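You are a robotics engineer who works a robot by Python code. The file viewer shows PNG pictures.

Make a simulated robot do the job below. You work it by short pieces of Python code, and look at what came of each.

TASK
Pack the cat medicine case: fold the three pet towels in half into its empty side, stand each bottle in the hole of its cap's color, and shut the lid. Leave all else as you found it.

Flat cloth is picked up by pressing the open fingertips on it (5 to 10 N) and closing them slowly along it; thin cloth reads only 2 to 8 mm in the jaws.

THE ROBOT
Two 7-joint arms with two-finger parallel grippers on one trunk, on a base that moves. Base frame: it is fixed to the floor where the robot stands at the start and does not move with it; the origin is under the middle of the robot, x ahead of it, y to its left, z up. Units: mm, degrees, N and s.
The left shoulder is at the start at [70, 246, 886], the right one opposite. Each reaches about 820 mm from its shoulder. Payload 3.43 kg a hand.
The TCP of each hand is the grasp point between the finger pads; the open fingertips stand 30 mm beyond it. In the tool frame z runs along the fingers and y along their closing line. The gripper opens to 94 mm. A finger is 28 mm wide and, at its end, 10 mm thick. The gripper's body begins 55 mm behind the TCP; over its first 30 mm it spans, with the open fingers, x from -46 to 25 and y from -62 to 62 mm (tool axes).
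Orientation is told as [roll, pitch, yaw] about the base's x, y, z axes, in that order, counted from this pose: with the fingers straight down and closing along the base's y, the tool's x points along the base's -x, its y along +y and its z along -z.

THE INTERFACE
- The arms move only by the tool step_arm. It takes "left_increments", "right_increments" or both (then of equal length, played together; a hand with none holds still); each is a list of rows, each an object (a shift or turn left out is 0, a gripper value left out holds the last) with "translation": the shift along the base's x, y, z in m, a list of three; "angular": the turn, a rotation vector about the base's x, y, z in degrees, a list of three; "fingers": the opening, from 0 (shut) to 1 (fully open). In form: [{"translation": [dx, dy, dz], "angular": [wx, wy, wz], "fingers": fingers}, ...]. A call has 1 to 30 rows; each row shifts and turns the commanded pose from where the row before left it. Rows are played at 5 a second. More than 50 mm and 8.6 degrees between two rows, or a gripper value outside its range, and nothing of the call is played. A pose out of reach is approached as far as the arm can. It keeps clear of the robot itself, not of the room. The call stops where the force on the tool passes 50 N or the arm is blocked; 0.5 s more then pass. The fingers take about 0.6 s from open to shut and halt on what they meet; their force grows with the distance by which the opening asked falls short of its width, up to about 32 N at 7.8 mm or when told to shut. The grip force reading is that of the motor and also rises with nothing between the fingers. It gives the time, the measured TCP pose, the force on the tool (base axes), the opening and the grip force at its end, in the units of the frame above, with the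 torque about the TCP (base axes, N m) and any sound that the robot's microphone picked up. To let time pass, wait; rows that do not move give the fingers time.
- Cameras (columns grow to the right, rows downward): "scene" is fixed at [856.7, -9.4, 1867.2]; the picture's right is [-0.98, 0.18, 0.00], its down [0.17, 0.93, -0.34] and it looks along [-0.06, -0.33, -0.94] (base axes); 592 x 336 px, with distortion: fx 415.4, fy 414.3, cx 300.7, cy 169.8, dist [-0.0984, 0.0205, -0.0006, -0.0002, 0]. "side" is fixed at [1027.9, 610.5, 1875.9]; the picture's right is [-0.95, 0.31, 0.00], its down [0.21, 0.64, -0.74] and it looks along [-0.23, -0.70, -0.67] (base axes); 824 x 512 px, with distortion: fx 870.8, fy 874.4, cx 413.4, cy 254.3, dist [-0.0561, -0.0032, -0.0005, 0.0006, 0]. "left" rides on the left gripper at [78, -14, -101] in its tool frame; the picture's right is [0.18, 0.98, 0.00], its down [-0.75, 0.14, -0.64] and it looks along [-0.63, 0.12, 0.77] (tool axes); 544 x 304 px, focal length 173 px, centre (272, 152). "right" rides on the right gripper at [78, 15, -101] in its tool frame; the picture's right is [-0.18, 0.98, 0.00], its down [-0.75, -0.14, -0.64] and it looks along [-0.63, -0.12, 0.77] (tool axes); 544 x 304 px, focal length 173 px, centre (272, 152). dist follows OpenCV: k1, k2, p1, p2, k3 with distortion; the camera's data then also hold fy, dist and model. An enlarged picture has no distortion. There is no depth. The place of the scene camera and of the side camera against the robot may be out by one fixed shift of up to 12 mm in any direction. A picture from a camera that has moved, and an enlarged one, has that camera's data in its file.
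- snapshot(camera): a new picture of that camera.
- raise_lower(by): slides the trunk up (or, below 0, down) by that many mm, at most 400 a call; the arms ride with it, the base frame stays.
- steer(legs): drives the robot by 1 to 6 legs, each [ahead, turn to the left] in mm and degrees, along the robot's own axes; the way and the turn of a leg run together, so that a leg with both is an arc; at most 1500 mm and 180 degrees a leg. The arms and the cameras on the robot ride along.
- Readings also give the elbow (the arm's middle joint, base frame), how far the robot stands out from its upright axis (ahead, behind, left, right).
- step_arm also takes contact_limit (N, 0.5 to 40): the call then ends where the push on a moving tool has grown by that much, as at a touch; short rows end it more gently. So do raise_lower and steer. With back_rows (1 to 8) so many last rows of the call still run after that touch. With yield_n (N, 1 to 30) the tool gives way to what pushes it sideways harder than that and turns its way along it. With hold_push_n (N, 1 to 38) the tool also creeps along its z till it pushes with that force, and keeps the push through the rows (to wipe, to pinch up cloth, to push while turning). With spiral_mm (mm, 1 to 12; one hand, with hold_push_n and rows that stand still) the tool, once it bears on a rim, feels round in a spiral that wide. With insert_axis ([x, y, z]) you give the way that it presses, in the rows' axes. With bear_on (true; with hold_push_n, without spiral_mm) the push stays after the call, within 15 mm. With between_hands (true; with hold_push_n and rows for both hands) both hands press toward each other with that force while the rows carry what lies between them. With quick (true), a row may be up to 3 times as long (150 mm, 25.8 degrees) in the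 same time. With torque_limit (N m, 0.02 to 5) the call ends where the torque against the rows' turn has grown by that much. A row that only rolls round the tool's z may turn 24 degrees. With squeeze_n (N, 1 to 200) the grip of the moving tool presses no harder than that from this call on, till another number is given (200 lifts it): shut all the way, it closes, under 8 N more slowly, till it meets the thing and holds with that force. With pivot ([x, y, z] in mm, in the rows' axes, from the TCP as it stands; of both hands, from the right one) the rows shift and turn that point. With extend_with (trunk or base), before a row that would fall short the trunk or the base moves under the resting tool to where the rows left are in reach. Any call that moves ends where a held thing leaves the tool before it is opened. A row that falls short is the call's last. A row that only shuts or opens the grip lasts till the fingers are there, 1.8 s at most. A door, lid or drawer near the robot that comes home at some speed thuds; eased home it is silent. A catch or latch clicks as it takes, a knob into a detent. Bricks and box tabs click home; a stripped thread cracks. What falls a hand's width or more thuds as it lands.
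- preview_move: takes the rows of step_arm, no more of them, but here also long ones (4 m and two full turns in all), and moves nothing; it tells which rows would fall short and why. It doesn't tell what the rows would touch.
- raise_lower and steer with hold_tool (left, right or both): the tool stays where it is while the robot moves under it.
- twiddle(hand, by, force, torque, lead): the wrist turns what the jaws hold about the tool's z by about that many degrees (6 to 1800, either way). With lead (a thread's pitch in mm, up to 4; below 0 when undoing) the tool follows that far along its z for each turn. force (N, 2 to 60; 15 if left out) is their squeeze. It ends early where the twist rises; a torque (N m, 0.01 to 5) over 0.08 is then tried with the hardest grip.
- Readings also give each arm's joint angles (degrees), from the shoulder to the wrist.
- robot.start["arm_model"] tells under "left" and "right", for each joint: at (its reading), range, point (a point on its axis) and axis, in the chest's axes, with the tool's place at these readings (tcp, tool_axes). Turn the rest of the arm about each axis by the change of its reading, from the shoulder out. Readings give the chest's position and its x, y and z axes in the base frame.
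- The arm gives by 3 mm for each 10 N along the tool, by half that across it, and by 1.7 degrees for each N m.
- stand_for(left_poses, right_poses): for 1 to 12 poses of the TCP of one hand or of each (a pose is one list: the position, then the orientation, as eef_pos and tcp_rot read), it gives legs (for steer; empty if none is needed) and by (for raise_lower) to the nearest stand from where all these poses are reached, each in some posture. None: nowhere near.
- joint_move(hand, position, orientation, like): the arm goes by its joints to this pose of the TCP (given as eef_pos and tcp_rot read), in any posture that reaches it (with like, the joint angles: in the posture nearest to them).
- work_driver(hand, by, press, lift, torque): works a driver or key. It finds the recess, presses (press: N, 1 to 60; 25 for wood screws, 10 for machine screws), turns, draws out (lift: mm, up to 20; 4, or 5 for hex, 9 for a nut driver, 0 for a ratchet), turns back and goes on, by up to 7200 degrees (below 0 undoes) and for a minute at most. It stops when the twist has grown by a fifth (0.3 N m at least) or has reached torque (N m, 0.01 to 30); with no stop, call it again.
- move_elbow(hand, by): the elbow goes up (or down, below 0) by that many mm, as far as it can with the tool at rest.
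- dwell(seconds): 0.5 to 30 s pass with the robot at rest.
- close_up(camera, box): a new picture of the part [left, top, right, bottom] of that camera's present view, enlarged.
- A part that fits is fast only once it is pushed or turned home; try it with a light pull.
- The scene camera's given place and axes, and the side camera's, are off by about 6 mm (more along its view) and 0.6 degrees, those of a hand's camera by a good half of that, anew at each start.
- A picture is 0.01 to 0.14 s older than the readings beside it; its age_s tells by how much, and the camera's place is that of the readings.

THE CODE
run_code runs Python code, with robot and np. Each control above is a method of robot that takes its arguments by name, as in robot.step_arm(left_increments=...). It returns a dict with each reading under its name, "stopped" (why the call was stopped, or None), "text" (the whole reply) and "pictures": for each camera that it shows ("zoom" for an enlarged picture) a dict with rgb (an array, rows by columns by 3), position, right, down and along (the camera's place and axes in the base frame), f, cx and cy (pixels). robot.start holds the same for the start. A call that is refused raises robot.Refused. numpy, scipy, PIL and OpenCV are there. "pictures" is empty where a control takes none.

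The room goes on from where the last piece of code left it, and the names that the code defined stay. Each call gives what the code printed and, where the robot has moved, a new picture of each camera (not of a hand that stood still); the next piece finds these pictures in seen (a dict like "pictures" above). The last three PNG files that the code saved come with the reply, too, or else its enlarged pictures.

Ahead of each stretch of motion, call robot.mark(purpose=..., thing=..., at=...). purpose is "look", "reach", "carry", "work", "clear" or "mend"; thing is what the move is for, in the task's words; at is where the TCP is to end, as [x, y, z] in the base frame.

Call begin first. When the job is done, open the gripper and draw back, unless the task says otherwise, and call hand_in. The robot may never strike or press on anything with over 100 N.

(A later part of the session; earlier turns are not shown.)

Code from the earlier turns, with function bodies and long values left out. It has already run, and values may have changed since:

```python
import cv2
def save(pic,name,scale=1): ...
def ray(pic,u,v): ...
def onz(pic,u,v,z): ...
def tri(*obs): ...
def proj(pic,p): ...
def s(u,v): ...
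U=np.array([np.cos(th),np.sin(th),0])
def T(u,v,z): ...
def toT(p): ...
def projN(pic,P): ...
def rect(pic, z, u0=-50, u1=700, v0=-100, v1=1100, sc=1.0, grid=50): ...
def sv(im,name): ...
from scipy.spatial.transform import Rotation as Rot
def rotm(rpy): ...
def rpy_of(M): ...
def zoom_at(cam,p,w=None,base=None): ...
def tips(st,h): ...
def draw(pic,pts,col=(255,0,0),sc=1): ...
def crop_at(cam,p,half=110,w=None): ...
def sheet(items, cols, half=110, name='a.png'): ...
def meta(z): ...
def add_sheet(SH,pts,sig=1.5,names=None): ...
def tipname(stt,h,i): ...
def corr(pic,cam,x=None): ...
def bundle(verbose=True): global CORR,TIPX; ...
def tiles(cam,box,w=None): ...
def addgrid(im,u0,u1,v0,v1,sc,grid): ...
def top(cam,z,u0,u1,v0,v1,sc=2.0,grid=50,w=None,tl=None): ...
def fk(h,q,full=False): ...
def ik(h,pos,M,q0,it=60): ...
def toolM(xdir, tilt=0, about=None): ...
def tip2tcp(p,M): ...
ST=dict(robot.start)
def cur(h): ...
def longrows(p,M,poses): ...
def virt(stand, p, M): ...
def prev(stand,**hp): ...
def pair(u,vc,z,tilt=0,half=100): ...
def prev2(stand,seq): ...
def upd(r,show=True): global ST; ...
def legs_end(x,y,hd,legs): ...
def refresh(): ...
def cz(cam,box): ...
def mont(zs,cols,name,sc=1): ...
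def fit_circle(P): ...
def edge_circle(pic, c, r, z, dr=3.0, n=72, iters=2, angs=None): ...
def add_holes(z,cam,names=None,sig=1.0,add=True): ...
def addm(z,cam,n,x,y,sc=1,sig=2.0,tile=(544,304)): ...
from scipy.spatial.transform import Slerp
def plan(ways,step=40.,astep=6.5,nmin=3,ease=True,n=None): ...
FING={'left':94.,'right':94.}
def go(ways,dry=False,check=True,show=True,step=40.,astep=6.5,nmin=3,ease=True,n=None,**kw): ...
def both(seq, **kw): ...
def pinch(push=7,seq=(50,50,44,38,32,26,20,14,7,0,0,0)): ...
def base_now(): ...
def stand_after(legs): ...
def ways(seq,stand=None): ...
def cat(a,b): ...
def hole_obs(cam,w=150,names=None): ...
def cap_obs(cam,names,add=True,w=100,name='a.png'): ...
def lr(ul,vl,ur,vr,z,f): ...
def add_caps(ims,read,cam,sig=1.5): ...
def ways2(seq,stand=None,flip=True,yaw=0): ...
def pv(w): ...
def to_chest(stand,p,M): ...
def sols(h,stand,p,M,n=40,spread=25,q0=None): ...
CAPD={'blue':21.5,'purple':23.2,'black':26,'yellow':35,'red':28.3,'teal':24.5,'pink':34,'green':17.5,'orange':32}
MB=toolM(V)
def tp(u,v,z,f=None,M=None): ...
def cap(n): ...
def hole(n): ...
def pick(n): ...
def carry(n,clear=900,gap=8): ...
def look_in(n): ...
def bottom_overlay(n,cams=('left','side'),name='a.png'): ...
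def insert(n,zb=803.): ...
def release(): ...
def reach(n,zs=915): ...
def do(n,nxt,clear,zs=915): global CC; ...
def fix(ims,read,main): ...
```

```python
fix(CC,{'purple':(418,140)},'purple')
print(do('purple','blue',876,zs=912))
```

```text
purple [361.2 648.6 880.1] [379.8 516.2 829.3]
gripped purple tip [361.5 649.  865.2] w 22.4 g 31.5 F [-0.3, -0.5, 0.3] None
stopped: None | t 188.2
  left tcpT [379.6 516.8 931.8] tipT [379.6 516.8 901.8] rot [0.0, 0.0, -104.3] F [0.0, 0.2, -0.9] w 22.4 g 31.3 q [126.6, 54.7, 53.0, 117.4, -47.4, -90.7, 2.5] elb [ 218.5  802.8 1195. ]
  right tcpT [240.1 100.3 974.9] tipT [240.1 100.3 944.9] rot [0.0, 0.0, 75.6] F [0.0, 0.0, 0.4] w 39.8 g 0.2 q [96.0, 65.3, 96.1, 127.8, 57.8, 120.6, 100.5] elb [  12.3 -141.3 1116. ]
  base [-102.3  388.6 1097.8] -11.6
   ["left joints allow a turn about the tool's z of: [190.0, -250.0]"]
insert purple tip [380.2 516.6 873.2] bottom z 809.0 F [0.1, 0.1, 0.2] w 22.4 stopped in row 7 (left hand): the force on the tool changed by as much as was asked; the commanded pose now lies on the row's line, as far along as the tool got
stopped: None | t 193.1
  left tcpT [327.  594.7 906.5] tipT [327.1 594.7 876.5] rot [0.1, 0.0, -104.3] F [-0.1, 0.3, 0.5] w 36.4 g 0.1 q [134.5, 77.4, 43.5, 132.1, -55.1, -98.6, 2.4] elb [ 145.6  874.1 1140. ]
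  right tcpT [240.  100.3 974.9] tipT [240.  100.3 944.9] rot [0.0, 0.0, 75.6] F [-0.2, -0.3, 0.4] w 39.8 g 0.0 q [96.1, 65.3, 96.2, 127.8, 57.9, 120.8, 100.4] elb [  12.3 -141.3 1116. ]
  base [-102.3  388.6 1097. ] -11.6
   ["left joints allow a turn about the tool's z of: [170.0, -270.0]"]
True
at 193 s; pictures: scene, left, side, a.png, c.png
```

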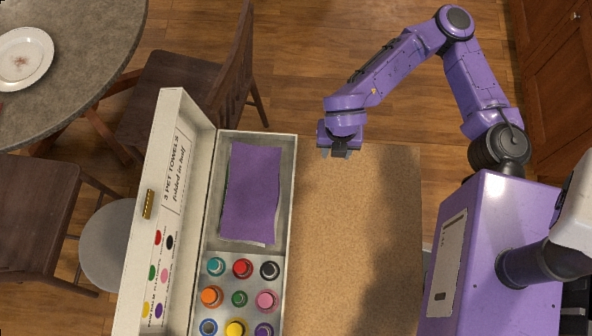

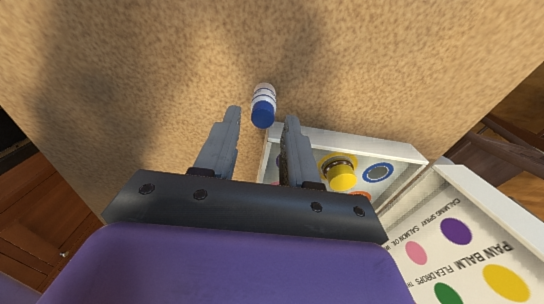

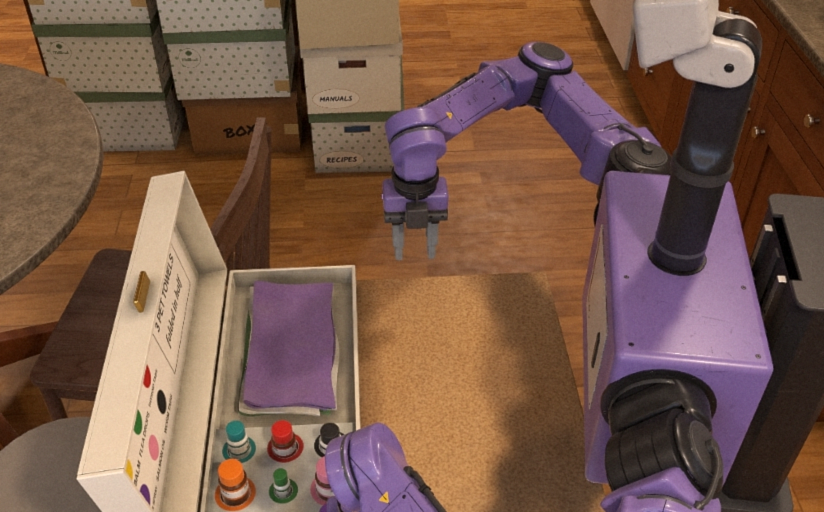

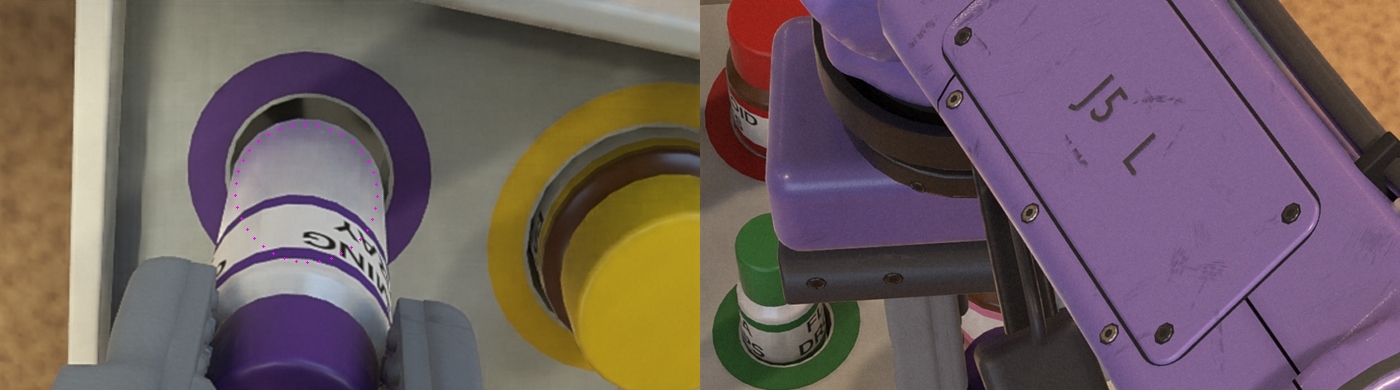

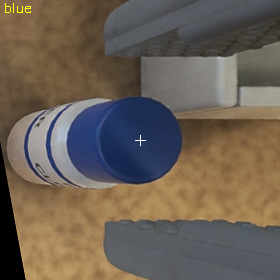

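```python
LF={'lidRimR':T(594,8,1058),'lidBackR':T(648,8,1048),'lidRimL':T(594,556,1058),'lidBackL':T(648,556,1048),'hingeR':T(555,8,844),'tab':T(625,283,1065)}
SH4=sheet([(n,c,LF[n]) for c in('scene','side') for n in LF],6,half=115,name='b.png')
fix(CC,{'blue':(138,140)},'blue')
print(do('blue',None,880))
def cc(z,cam): return corr({k:v for k,v in z.items()},cam)
zh1=corr(zoom_at('scene',T(630,283,1075)),'scene');zh2=corr(zoom_at('side',T(630,283,1075)),'side')
sv(np.hstack([cv2.resize(zh1['rgb'],None,fx=2,fy=2,interpolation=cv2.INTER_CUBIC)[:,300:900],cv2.resize(zh2['rgb'],None,fx=2,fy=2,interpolation=cv2.INTER_CUBIC)[150:820,600:1200]]),'c.png')
```

```text
blue [327.2 594.4 864.1] [511.8 515.8 829.3]
gripped blue tip [326.9 594.6 848.9] w 20.6 g 31.1 F [-0.2, -0.1, -0.3] None
stopped: None | t 199.2
  left tcpT [512.1 515.7 915.8] tipT [512.1 515.7 885.8] rot [0.0, 0.0, -104.2] F [0.1, -0.5, 0.0] w 20.6 g 31.9 q [114.2, 40.1, 56.4, 83.8, -42.8, -90.0, -16.1] elb [ 269.5  736.4 1179. ]
  right tcpT [240.3 100.4 974.8] tipT [240.3 100.4 944.8] rot [0.0, 0.0, 75.6] F [-0.3, -0.2, 0.2] w 39.8 g 0.1 q [96.1, 65.3, 96.2, 127.8, 57.9, 120.8, 100.4] elb [  12.3 -141.3 1116. ]
  base [-102.3  388.6 1096.9] -11.6
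   ["left joints allow a turn about the tool's z of: [170.0, -250.0]"]
insert blue tip [512.  514.9 856.9] bottom z 809.0 F [0.4, 0.3, 0.0] w 20.6 stopped in row 7 (left hand): the force on the tool changed by as much as was asked; the commanded pose now lies on the row's line, as far along as the tool got
True
at 202 s; pictures: scene, left, side, b.png, a.png, c.png
```

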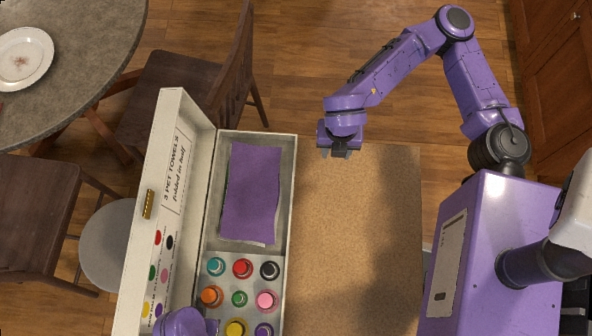

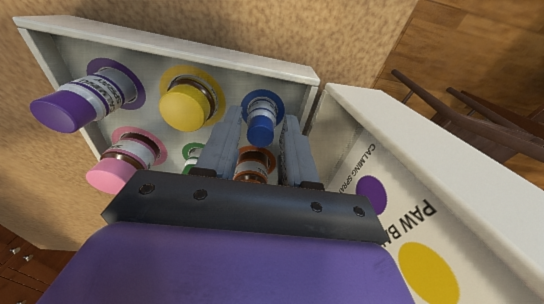

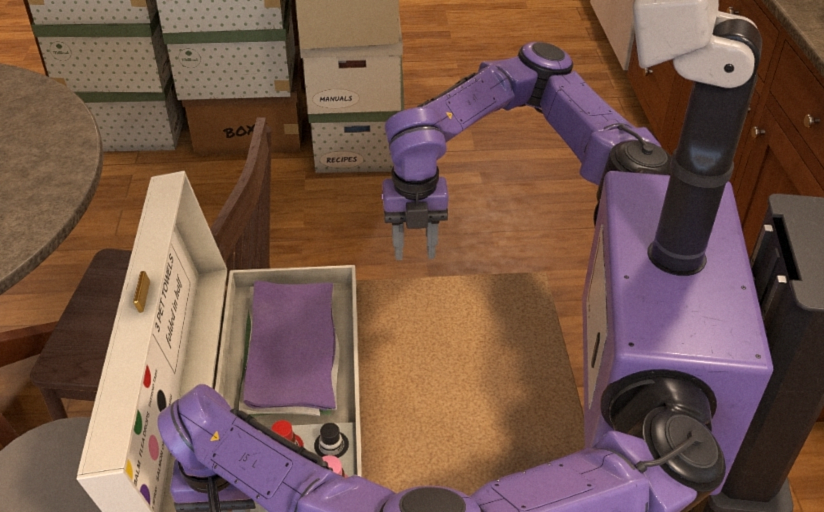

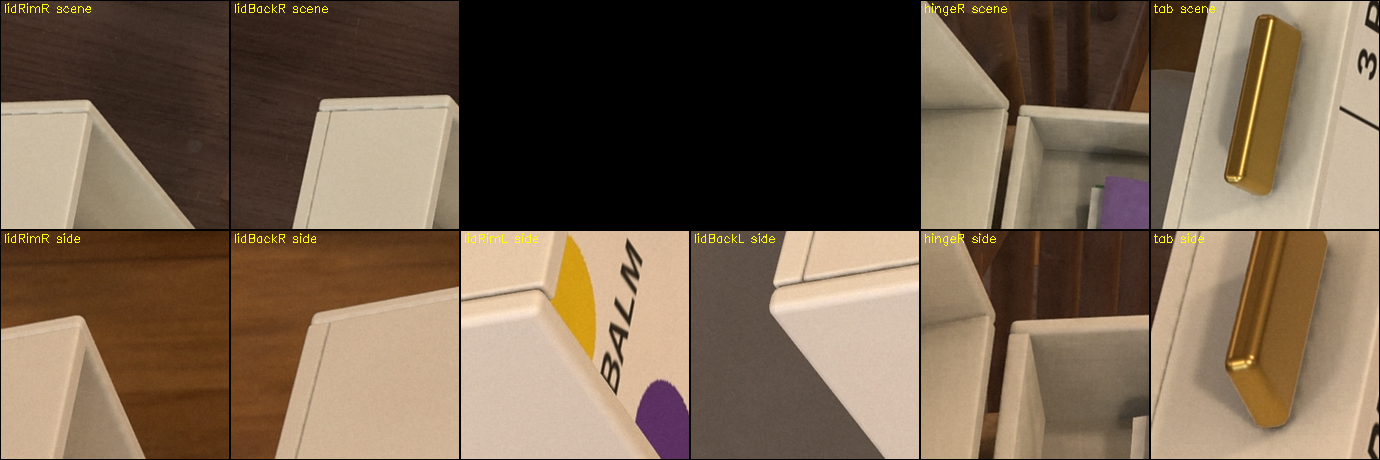

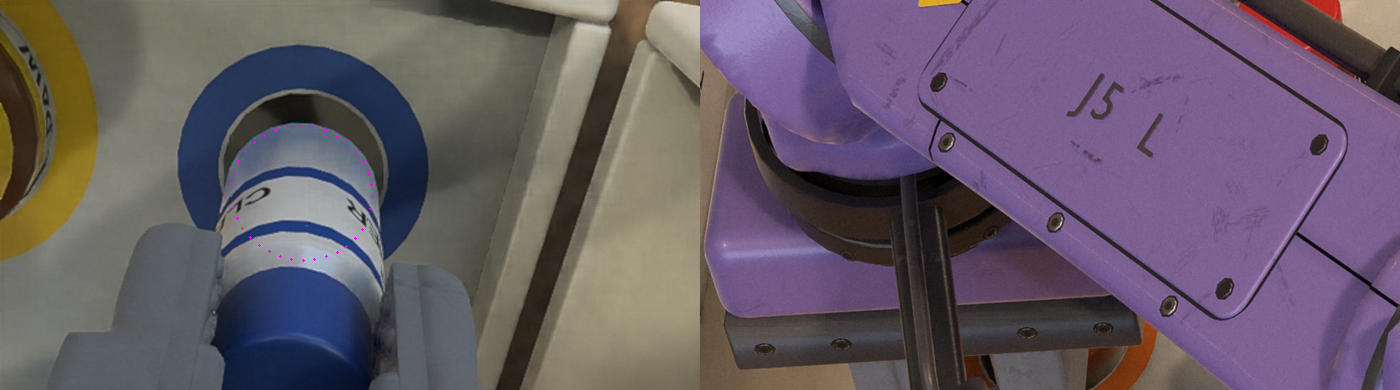

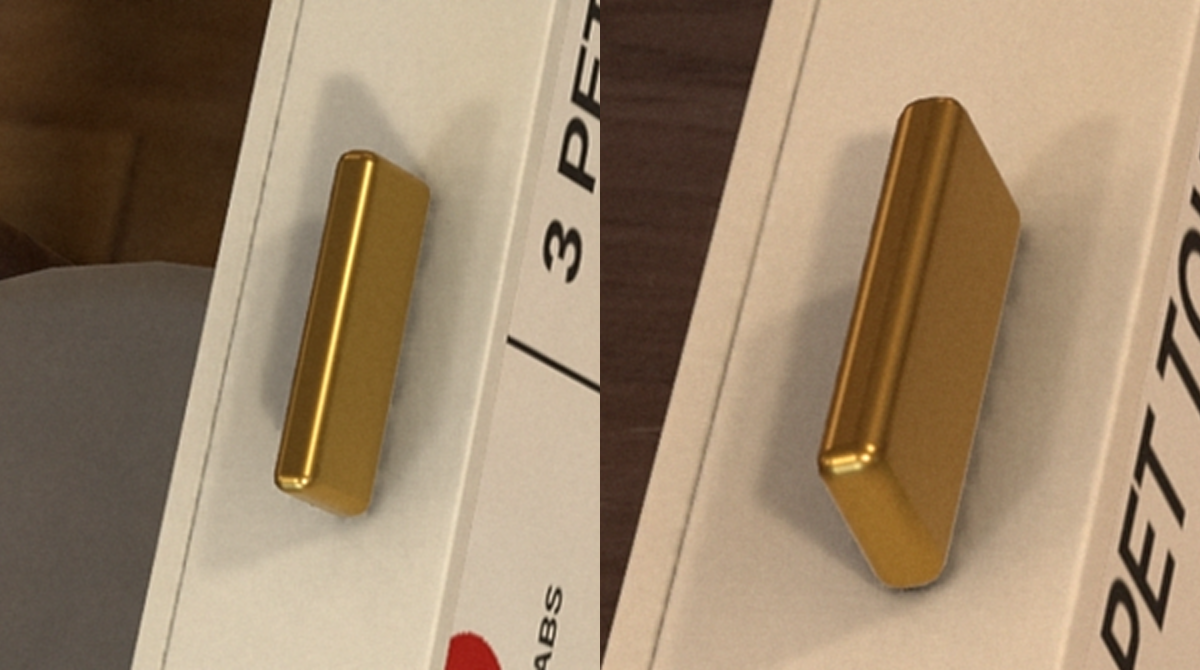

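```python
def sp_(SH,x,y):
    out,cols,s_=SH;lab,z,x0,y0=out[int(y//s_)*cols+int(x//s_)];return (corr(z,z['cam']),x-x0,y-y0)
def show(n,r): print(n,toT(r[0]),r[1]);return toT(r[0])
rimR=show('rimR',tri(sp_(SH4,91,100),sp_(SH4,83,316)))
backR=show('backR',tri(sp_(SH4,319,99),sp_(SH4,312,313)))
show('lid hinge corner',tri(sp_(SH4,1009,101),sp_(SH4,995,310)))
show('case back corner',tri(sp_(SH4,1020,105),sp_(SH4,1011,321)))
def A(x,y): return (zh1,(x+300)/2,y/2)
def B(x,y): return (zh2,(x-600+600)/2,(y+150)/2)
t1=show('tab top right end mid',tri(A(358,151),B(931,97)))
t2=show('tab top left end mid',tri(A(292,487),B(848,467)))
t3=show('tab base right front',tri(A(431,186),B(1021,212)))
t4=show('tab base left front',tri(A(369,517),B(940,588)))
show('tab top left back',tri(A(274,487),B(817,472)))
show('tab top left front',tri(A(309,488),B(878,463)))
refresh()
zl=corr(cz('left',[290,55,380,105]),'left');save(zl,'a.png',2)
for u,z in[(552,842),(556,842),(558,845)]: print(u,z,proj(zl,T(u,558,z))*2)
```

```text
rimR [ 593.8    7.6 1055. ] [0.2, 0.2]
backR [ 647.6    8.3 1046.9] [0.0, 0.0]
lid hinge corner [556.    9.8 847.3] [0.1, 0.1]
case back corner [552.2   9.  841.9] [0.2, 0.2]
tab top right end mid [ 616.5  253.6 1074.5] [0.1, 0.1]
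tab top left end mid [ 616.5  312.1 1073.8] [0.0, 0.0]
tab base right front [ 609.9  254.  1056.3] [0.1, 0.1]
tab base left front [ 610.2  312.4 1054.8] [0.1, 0.1]
tab top left back [ 619.8  312.1 1073.3] [0.1, 0.1]
tab top left front [ 613.3  312.2 1074.4] [0.1, 0.1]
552 842 [348.6 303.6]
556 842 [405.  314.9]
558 845 [444.  335.2]
at 202 s; pictures: a.png
```

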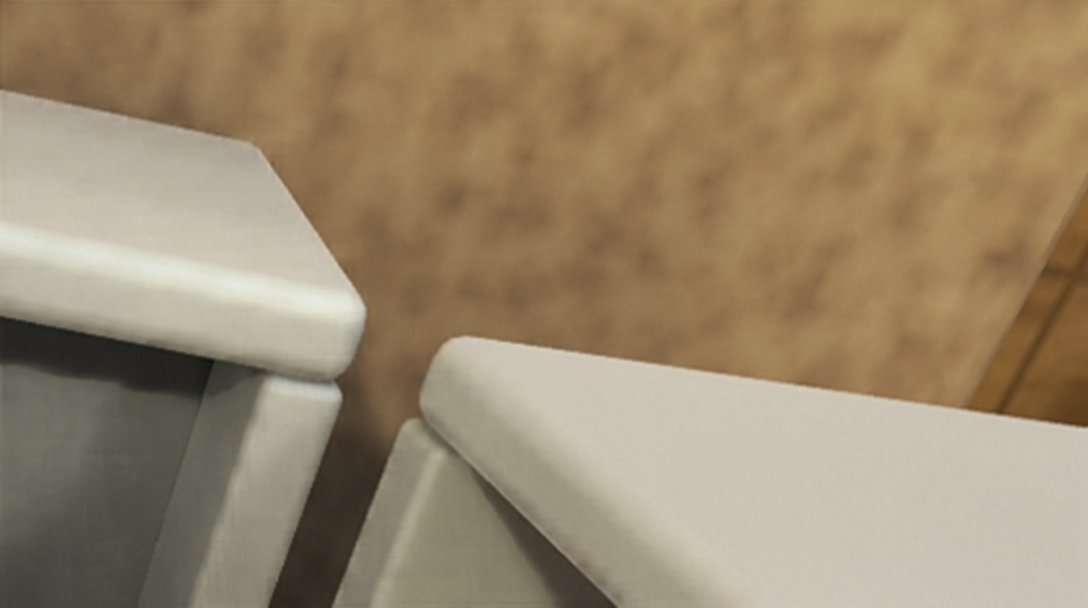

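```python
HG=np.array([555.3,841.6]);LID=dict(r=236.,n=19.9,v=283.,d=7.)
def lid_pose(phi,back=0,f=None,tilt=None):
    a=np.radians(phi);q=HG+LID['r']*np.array([-np.cos(a),np.sin(a)])+LID['n']*np.array([np.sin(a),np.cos(a)])
    tl=np.interp(phi,[0,100],[55,36]) if tilt is None else tilt
    M=toolM(-U,tl);tip=T(q[0],LID['v'],q[1])+(LID['d']-back)*M[:,2]
    return (tip2tcp(tip,M),M,f)
def mid(M1,M2,t): return Slerp([0,1],Rot.from_matrix([M1,M2]))(t).as_matrix()
Mg=lid_pose(100)[1]
w=[tp(511,515,900),tp(490,480,960,45,mid(MB,Mg,0.15)),tp(505,370,1070,70,mid(MB,Mg,0.65)),tp(560,295,1115,80,mid(MB,Mg,0.95)),lid_pose(100,32,80)]
full=w+[lid_pose(p) for p in(100,90,80,70,60,50,40,30,20,10,0)]+[lid_pose(0,70)]
print(pv({'left':full}))
q=np.array(ST['left_joint angles']);stand=(*base_now(),ST['chest position'][2])
for p,M,f in full:
    pc,Mc,c,Rs=to_chest(stand,p,M);q,e=ik('left',pc,Mc,q);print(toT(p),q,round(e,1),toT(c+Rs@fk('left',q,True)[2][3]))
```

```text
left hand would fall short: row 17 (row 17: joint 6, 7 at its end (1 is at the shoulder); short by 57.0 mm and 0.0 degrees; another posture of the arm reaches the last pose; with extend_with the robot looks for a place from which the rows are in reach)
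[511. 515. 930.] [116.1  39.8  55.8  83.4 -40.7 -91.4 -16.3] 0.0 [ 265.8  734.5 1186.5]
[487.6 481.9 989.8] [125.4  40.4  55.5  91.3 -38.9 -89.2   1.8] 0.0 [ 247.9  740.8 1220.1]
[ 492.9  373.5 1097.2] [139.6  23.5  52.7  88.8 -41.8 -75.8  52.2] 0.0 [ 222.6  669.3 1294.4]
[ 543.   295.7 1139.7] [136.9   1.5  48.4  63.8 -38.8 -77.   77.4] 0.0 [ 220.9  558.7 1295.1]
[ 583.6  283.  1115.1] [128.5  -4.5  46.2  50.3 -39.8 -76.5  77.7] 0.0 [ 239.2  525.  1259.6]
[ 602.4  283.  1089.2] [123.9  -5.8  45.2  45.9 -41.4 -74.5  75.5] 0.0 [ 249.6  516.8 1238.9]
[ 561.1  283.  1095.7] [133.5  -2.7  43.8  63.3 -44.3 -69.5  83.8] 0.0 [ 227.9  537.5 1279.9]
[ 519.2  283.  1095.1] [141.5  -1.7  42.9  76.8 -47.  -65.5  91.4] 0.1 [ 202.7  548.  1309.3]
[ 478.   283.  1087.3] [148.3  -2.3  42.6  88.  -49.8 -61.9  99. ] 0.1 [ 176.2  550.8 1330.7]
[ 438.7  283.  1072.6] [154.1  -4.2  42.8  97.6 -52.7 -58.2 107. ] 0.1 [ 149.4  546.4 1345.8]
[ 402.4  283.  1051.3] [159.   -7.5  43.5 105.6 -55.9 -54.6 115.5] 0.1 [ 123.2  534.3 1354.7]
[ 370.4  283.  1024.1] [163.1 -12.5  44.8 112.  -59.4 -50.9 124.9] 0.1 [  98.1  514.4 1356.9]
[343.4 283.  991.8] [166.2 -18.9  46.5 116.5 -63.4 -47.5 135.1] 0.1 [  74.4  487.2 1351.2]
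[322.4 283.  955.4] [162.4 -22.   49.4 119.1 -71.3 -52.2 149.6] 0.0 [  84.7  469.7 1338.8]
[307.9 283.  916. ] [150.7 -22.   51.  119.6 -79.2 -65.3 164. ] 0.0 [ 130.1  459.9 1314.3]
[300.5 283.  874.7] [137.9 -22.   49.9 117.3 -83.7 -76.6 171. ] 6.8 [ 174.2  451.2 1276.9]
[243.1 283.  914.8] [150.3 -22.   61.2 123.7 -71.9 -77.3 171. ] 7.2 [ 126.5  457.8 1314.6]
at 202 s; pictures: scene, side
```

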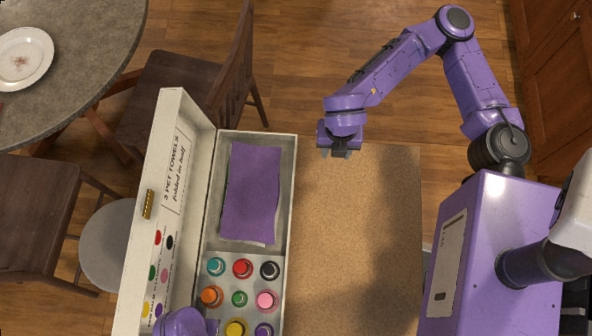

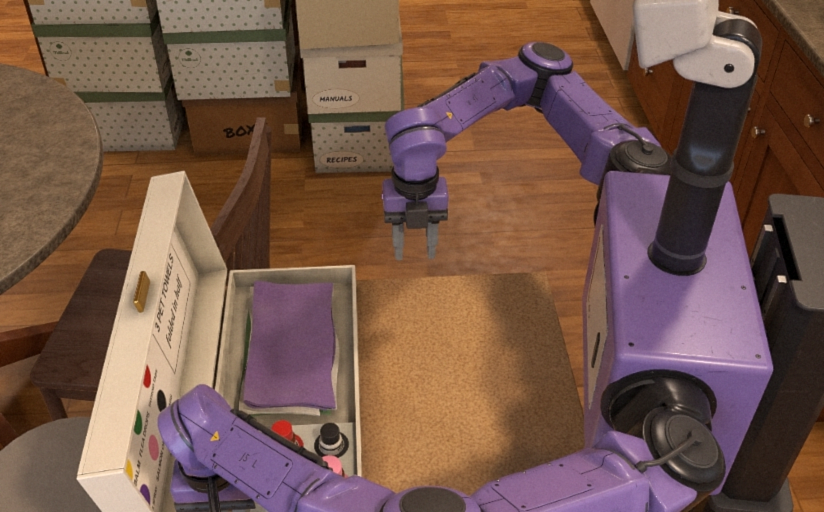

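```python
def lid_pose(phi,back=0,f=None,tilt=None):
    a=np.radians(phi);q=HG+LID['r']*np.array([-np.cos(a),np.sin(a)])+LID['n']*np.array([np.sin(a),np.cos(a)])
    tl=np.interp(phi,[0,100],LID['tilt']) if tilt is None else tilt
    M=toolM(LID['sg']*U,tl);tip=T(q[0],LID['v'],q[1])+(LID['d']-back)*M[:,2]
    return (tip2tcp(tip,M),M,f)
for h,sg,tl in[('left',-1,[42,36]),('left',1,[50,36]),('right',-1,[50,38]),('right',1,[50,38])]:
    LID.update(sg=sg,tilt=tl);Mg=lid_pose(100)[1];M0=cur(h)[1]
    if h=='left': w=[tp(511,515,900),tp(490,480,960,45,mid(M0,Mg,0.15)),tp(505,370,1070,70,mid(M0,Mg,0.65)),tp(560,295,1115,80,mid(M0,Mg,0.95))]
    else: w=[tp(400,190,1040,60,mid(M0,Mg,0.5)),tp(550,275,1112,80,mid(M0,Mg,0.95))]
    full=w+[lid_pose(100,32,80)]+[lid_pose(p) for p in(100,90,80,70,60,50,40,30,20,10,0)]+[lid_pose(0,50)]
    print(h,sg,pv({h:full})[:160] if h=='left' else robot.preview_move(right_increments=longrows(*cur('right'),[(p,M) for p,M,f in full]))['text'][:160])
    q=np.array(ST[h+'_joint angles'])
    for i,(p,M,f) in enumerate(full):
        pc,Mc,c,Rs=to_chest(stand,p,M);q,e=ik(h,pc,Mc,q)
        if i>=len(w) and (i-len(w))%5==1 or i==len(full)-1: print('  ',toT(p),q,round(e,1),toT(c+Rs@fk(h,q,True)[2][3]))
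```

```text
left -1 every row is in reach
   [ 602.4  283.  1089.2] [123.8  -5.7  45.2  45.9 -41.4 -74.5  75.6] 0.0 [ 249.6  516.9 1238.8]
   [ 404.4  283.  1053.1] [154.9  -3.3  45.3 101.9 -49.3 -59.2 108.5] 0.0 [ 146.   550.6 1348.7]
   [303.9 283.  878.6] [147.1 -22.   47.4 117.2 -77.5 -53.6 154.8] 0.2 [ 144.6  458.  1304.6]
   [270.5 283.  915.7] [153.7 -18.   54.9 121.5 -69.3 -57.8 152.7] 0.0 [ 124.3  478.5 1329.3]
left 1 every row is in reach
   [ 602.4  283.  1089.2] [109.9   1.5  79.8  45.7 -71.8 -91.5 -95.7] 0.0 [ 280.3  539.4 1190.7]
   [ 403.2  283.  1052. ] [124.6  14.7  73.2 104.2 -72.  -98.2 -49.2] 0.0 [ 261.3  612.7 1252.9]
   [301.7 283.  876.3] [118.1  -4.9  57.3 117.9 -87.9 -98.3 -10. ] 0.0 [ 260.4  514.9 1217.7]
   [263.4 283.  908.4] [ 123.6   -6.2   63.2  122.4  -79.  -102.4   -6.3] 0.0 [ 243.8  510.2 1243.4]
right -1 every row is in reach
   [ 601.7  283.  1088.7] [ 84.6 -14.  146.   41.8  -9.9 102.4 171. ] 1.7 [ 206.2  161.8 1095.3]
   [ 402.9  283.  1051.7] [ 58.5   9.  134.2 113.1 -31.  141.6 171. ] 0.0 [164.   57.6 963.6]
   [301.7 283.  876.3] [ -4.3   1.9 137.  134.5 -56.5 102.  171. ] 0.1 [-81.4 144.  806.1]
   [263.4 283.  908.4] [ -6.1   2.1 132.5 142.7 -65.3 111.8 165.1] 0.1 [-91.6 146.5 806.3]
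right 1 every row is in reach
   [ 601.7  283.  1088.7] [103.9  -3.2  92.8  41.8  52.1  83.2  12.2] 0.1 [ 198.8  122.  1167.2]
   [ 402.9  283.  1051.7] [108.   28.5  88.2 113.1  36.6  93.4  49.4] 0.0 [ 144.4  -27.9 1179.3]
   [301.7 283.  876.3] [ 96.8  28.2  65.  134.5  -1.5  97.7  78.7] 0.0 [ 155.7  -31.4 1116.5]
   [263.4 283.  908.4] [101.6  28.8  67.4 142.7   0.8 104.9  78.2] 0.0 [ 151.7  -32.8 1139.5]
at 202 s; pictures: scene, side
```

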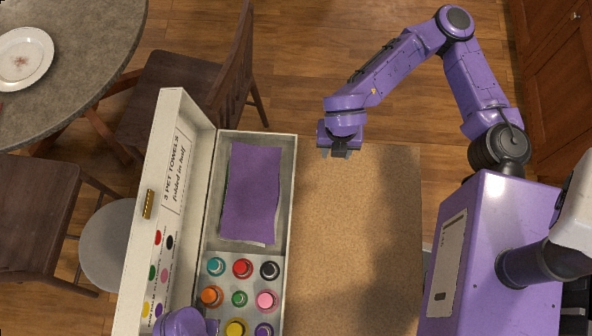

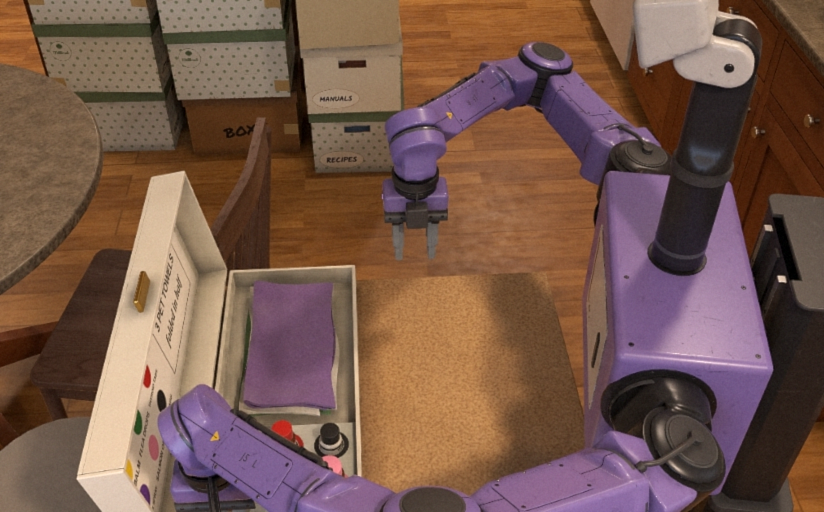

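```python
LID.update(sg=1,tilt=[55,36]);Mg=lid_pose(100)[1]
w=[tp(511,515,895),tp(482,480,955,45,mid(MB,Mg,0.15)),tp(495,370,1065,65,mid(MB,Mg,0.62)),tp(562,292,1108,78,mid(MB,Mg,0.95)),lid_pose(100,30,78)]
print(pv({'left':w+[lid_pose(p) for p in(100,80,60,40,20,0)]+[lid_pose(0,60)]}))
robot.mark(purpose='reach',thing='lid',at=lid_pose(100)[0].tolist())
r=go({'left':w},step=36,astep=7)
refresh()
def tabpts(phi=100):
    a=np.radians(phi);out=[]
    for rr in(218,240):
        for nn in(16,24):
            for vv in(253,313):
                q=HG+rr*np.array([-np.cos(a),np.sin(a)])+nn*np.array([np.sin(a),np.cos(a)]);out.append(T(q[0],vv,q[1]))
    return out
z=corr(cz('left',[190,60,340,144]),'left');sv(draw(z,tabpts(),sc=2),'a.png')
z=corr(zoom_at('side',T(610,283,1080),w=180),'side');sv(draw(z,tips(ST,'left')+tabpts(),sc=1.3),'b.png')
save(zoom_at('scene',T(445,440,850),w=150),'c.png',2)
```

```text
every row is in reach
stopped: None | t 206.6
  left tcpT [ 584.7  282.5 1114.2] tipT [ 602.4  282.5 1090. ] rot [-0.2, 36.1, 165.5] F [-0.3, -0.5, -0.2] w 78.8 g 0.1 q [113.5, 3.0, 79.6, 50.5, -68.6, -94.6, -92.4] elb [ 277.8  549.7 1208. ]
  right tcpT [240.  100.3 974.9] tipT [240.  100.3 944.9] rot [0.0, 0.0, 75.6] F [-0.5, 0.3, 0.3] w 39.8 g 0.2 q [96.0, 65.3, 96.1, 127.8, 57.8, 120.7, 100.5] elb [  12.3 -141.3 1116. ]
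  base [-102.3  388.6 1097.4] -11.6
   ["left joints allow a turn about the tool's z of: [80.0, -280.0]"]
at 207 s; pictures: scene, left, side, a.png, b.png, c.png
```

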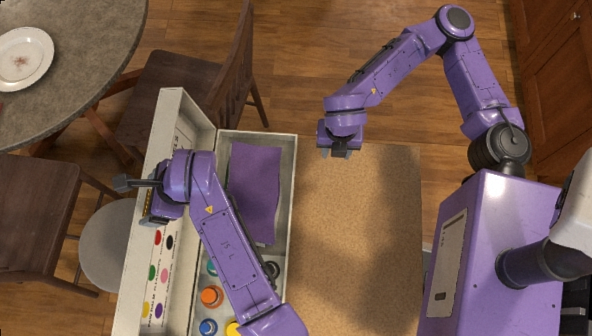

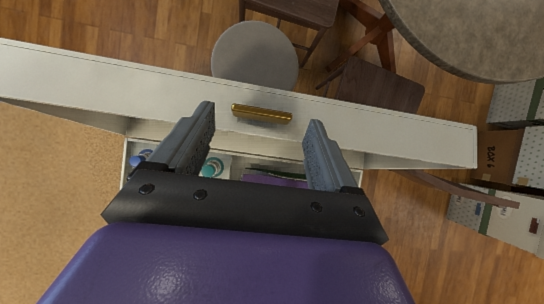

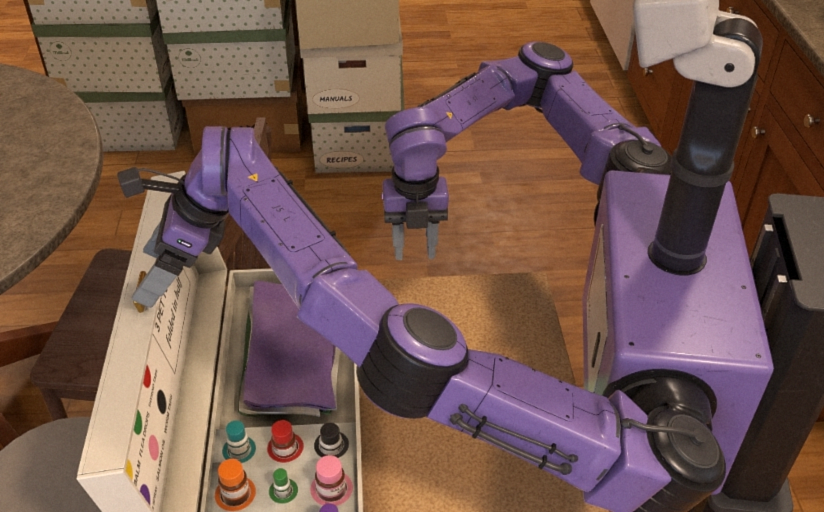

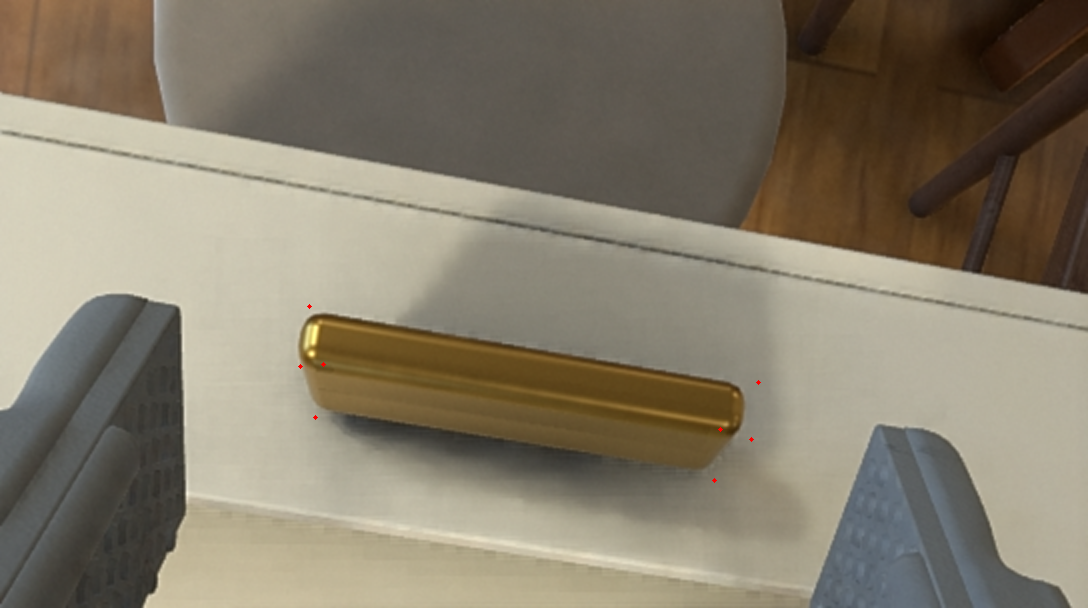

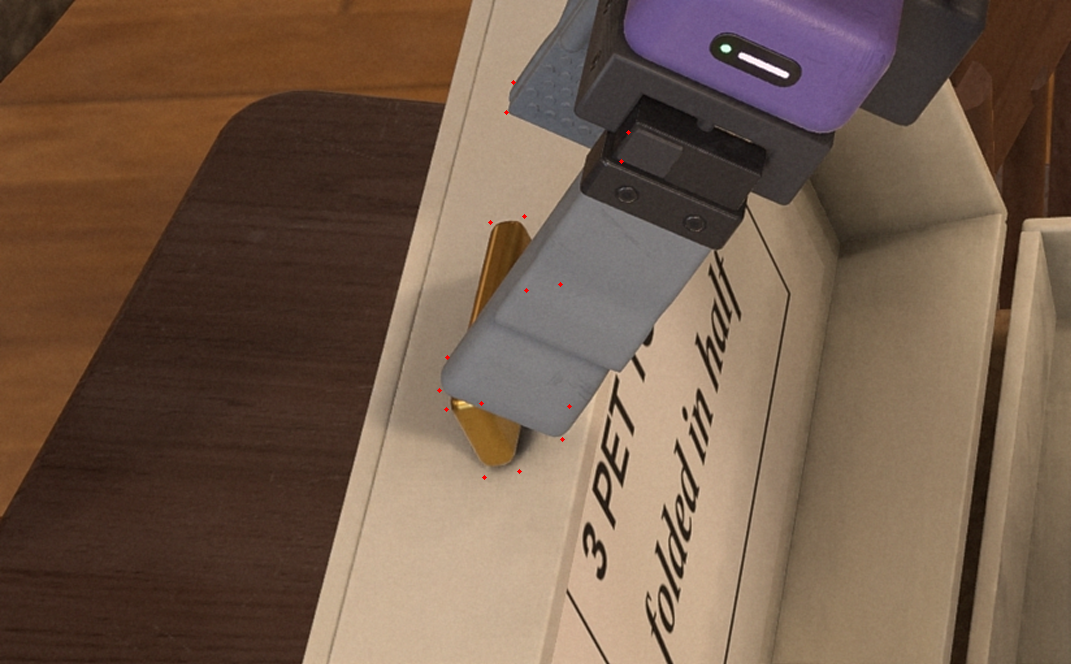

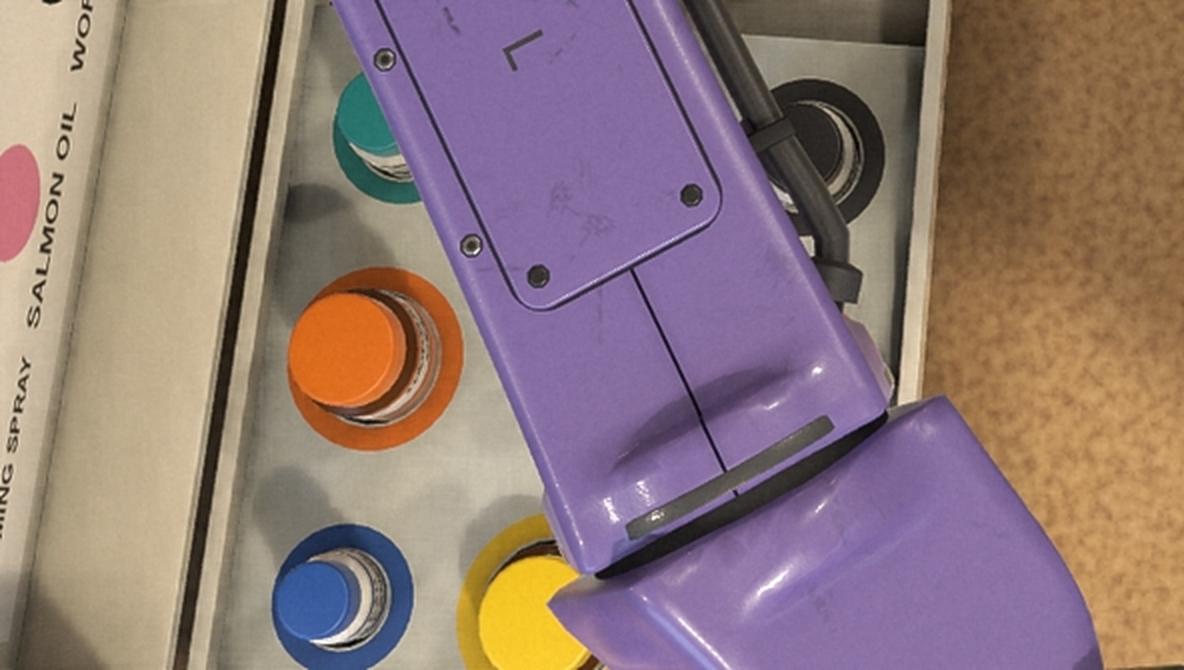

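```python
LID.update(v=283.6,r=235.5)
r=go({'left':[lid_pose(100)]},n=5,ease=True,contact_limit=4)
if r is not None and not r['stopped']:
    upd(robot.step_arm(left_increments=[{'fingers':66/94},{'fingers':59/94},{'fingers':54/94},{}]));FING['left']=54.
def arc(phis,**kw):
    ps=[lid_pose(p)[:2] for p in phis];rows=longrows(*cur('left'),ps)
    return upd(robot.step_arm(left_increments=rows,**kw))
if abs(ST['left_grip_width']-59)<3:
    robot.mark(purpose='work',thing='lid',at=lid_pose(0)[0].tolist())
    arc([99,97,94,90,85.5,81,76.5,72,67.5,63,59,56,55])
    save(zoom_at('side',cur('left')[0],w=200),'b.png',1.2)
    refresh();save(cz('left',[190,70,340,154]),'a.png',2)
```

```text
stopped: None | t 208.4
  left tcpT [ 602.5  283.3 1088.5] tipT [ 620.2  283.3 1064.3] rot [-0.2, 36.1, 165.5] F [-0.2, -1.0, -0.4] w 78.8 g 0.2 q [110.8, 1.7, 78.0, 46.8, -70.6, -90.6, -95.4] elb [ 281.   541.2 1195. ]
  right tcpT [240.1 100.2 974.8] tipT [240.1 100.2 944.8] rot [0.0, 0.0, 75.6] F [-0.4, 0.3, 0.2] w 39.8 g 0.0 q [96.0, 65.3, 96.1, 127.8, 57.8, 120.7, 100.5] elb [  12.3 -141.3 1116. ]
  base [-102.3  388.6 1097.4] -11.6
   ["left joints allow a turn about the tool's z of: [70.0, -280.0]"]
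stopped: None | t 209.5
  left tcpT [ 602.6  283.1 1088.3] tipT [ 620.3  283.1 1064.1] rot [-0.1, 36.1, 165.6] F [-0.5, -2.5, 0.9] w 60.0 g 23.1 q [110.7, 1.7, 78.0, 46.8, -70.6, -90.5, -95.5] elb [ 280.8  542.2 1194. ]
  right tcpT [240.   99.9 974.7] tipT [240.   99.9 944.7] rot [0.0, 0.0, 75.6] F [-0.4, 0.2, 0.3] w 39.8 g 0.0 q [96.0, 65.3, 96.1, 127.8, 57.8, 120.7, 100.5] elb [  12.3 -141.3 1116. ]
  base [-102.3  388.6 1097.4] -11.6
   ["left joints allow a turn about the tool's z of: [70.0, -280.0]"]
stopped: None | t 212.5
  left tcpT [ 421.1  283.6 1061.8] tipT [ 442.2  283.5 1040.4] rot [0.2, 44.6, 165.7] F [1.0, -3.8, -0.9] w 60.0 g 19.6 q [125.5, 14.8, 72.3, 102.2, -73.5, -96.5, -51.7] elb [ 260.3  614.3 1256. ]
  right tcpT [240.3  99.6 974.6] tipT [240.3  99.6 944.6] rot [0.0, 0.0, 75.6] F [0.1, 0.2, -0.1] w 39.8 g 0.1 q [96.1, 65.3, 96.2, 127.8, 57.9, 120.8, 100.4] elb [  12.3 -141.3 1116. ]
  base [-102.3  388.6 1097. ] -11.6
   ["left joints allow a turn about the tool's z of: [120.0, -250.0]"]
at 213 s; pictures: scene, left, side, b.png, a.png
```

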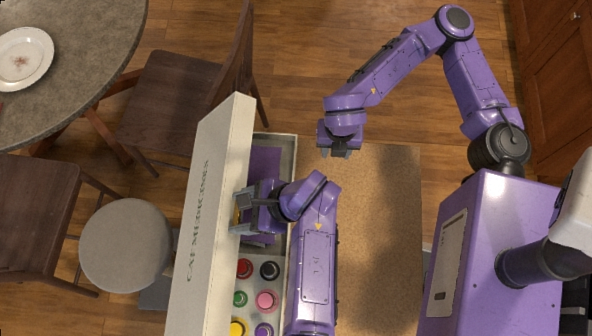

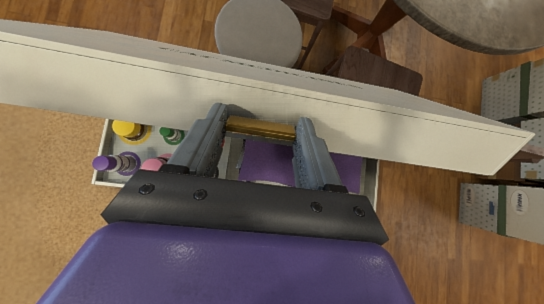

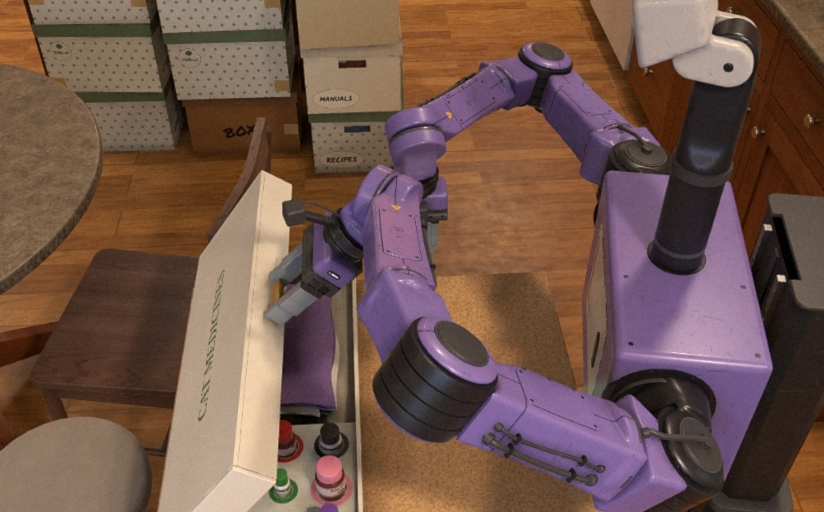

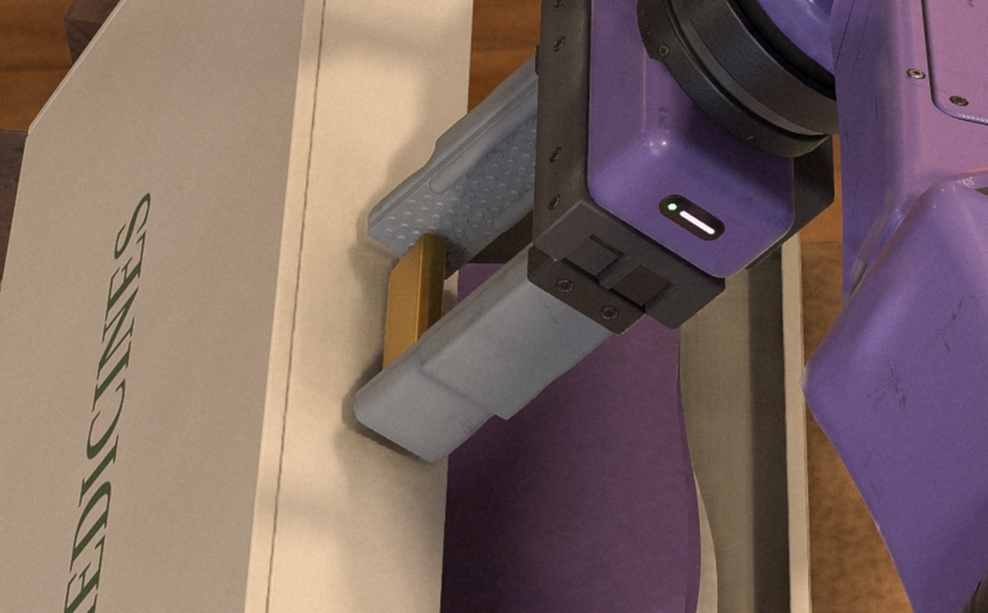

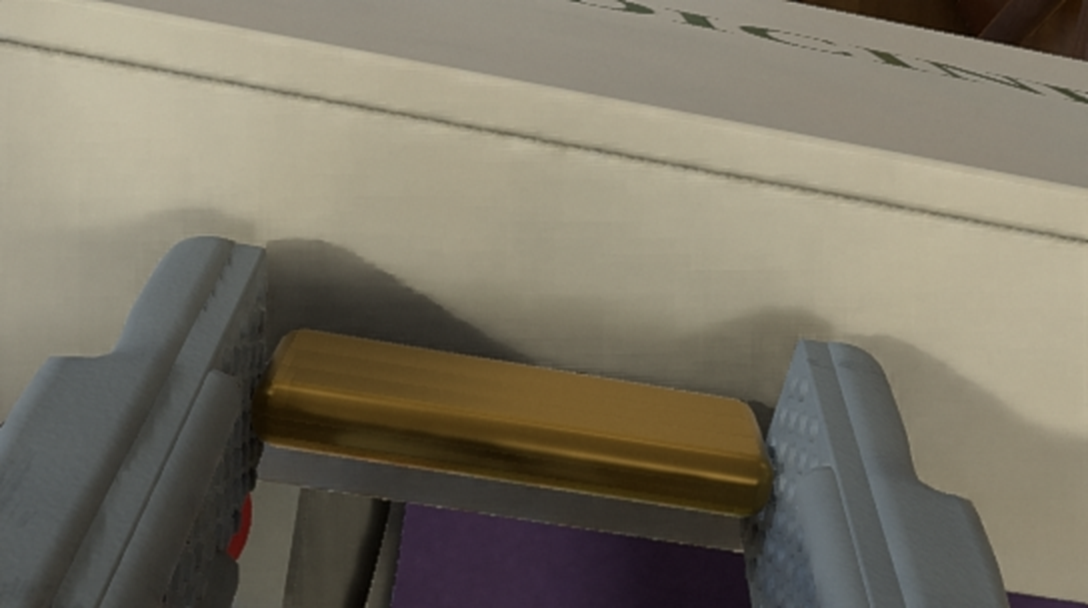

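```python
def tabcheck(phi):
    refresh()
    z=corr(cz('left',[190,70,340,154]),'left');sv(draw(z,tabpts(phi),sc=2),'a.png')
    z=corr(zoom_at('side',lid_pose(phi)[0],w=160),'side');sv(draw(z,tabpts(phi),sc=1.3),'b.png')
tabcheck(55)
```

```text
at 213 s; pictures: a.png, b.png
```

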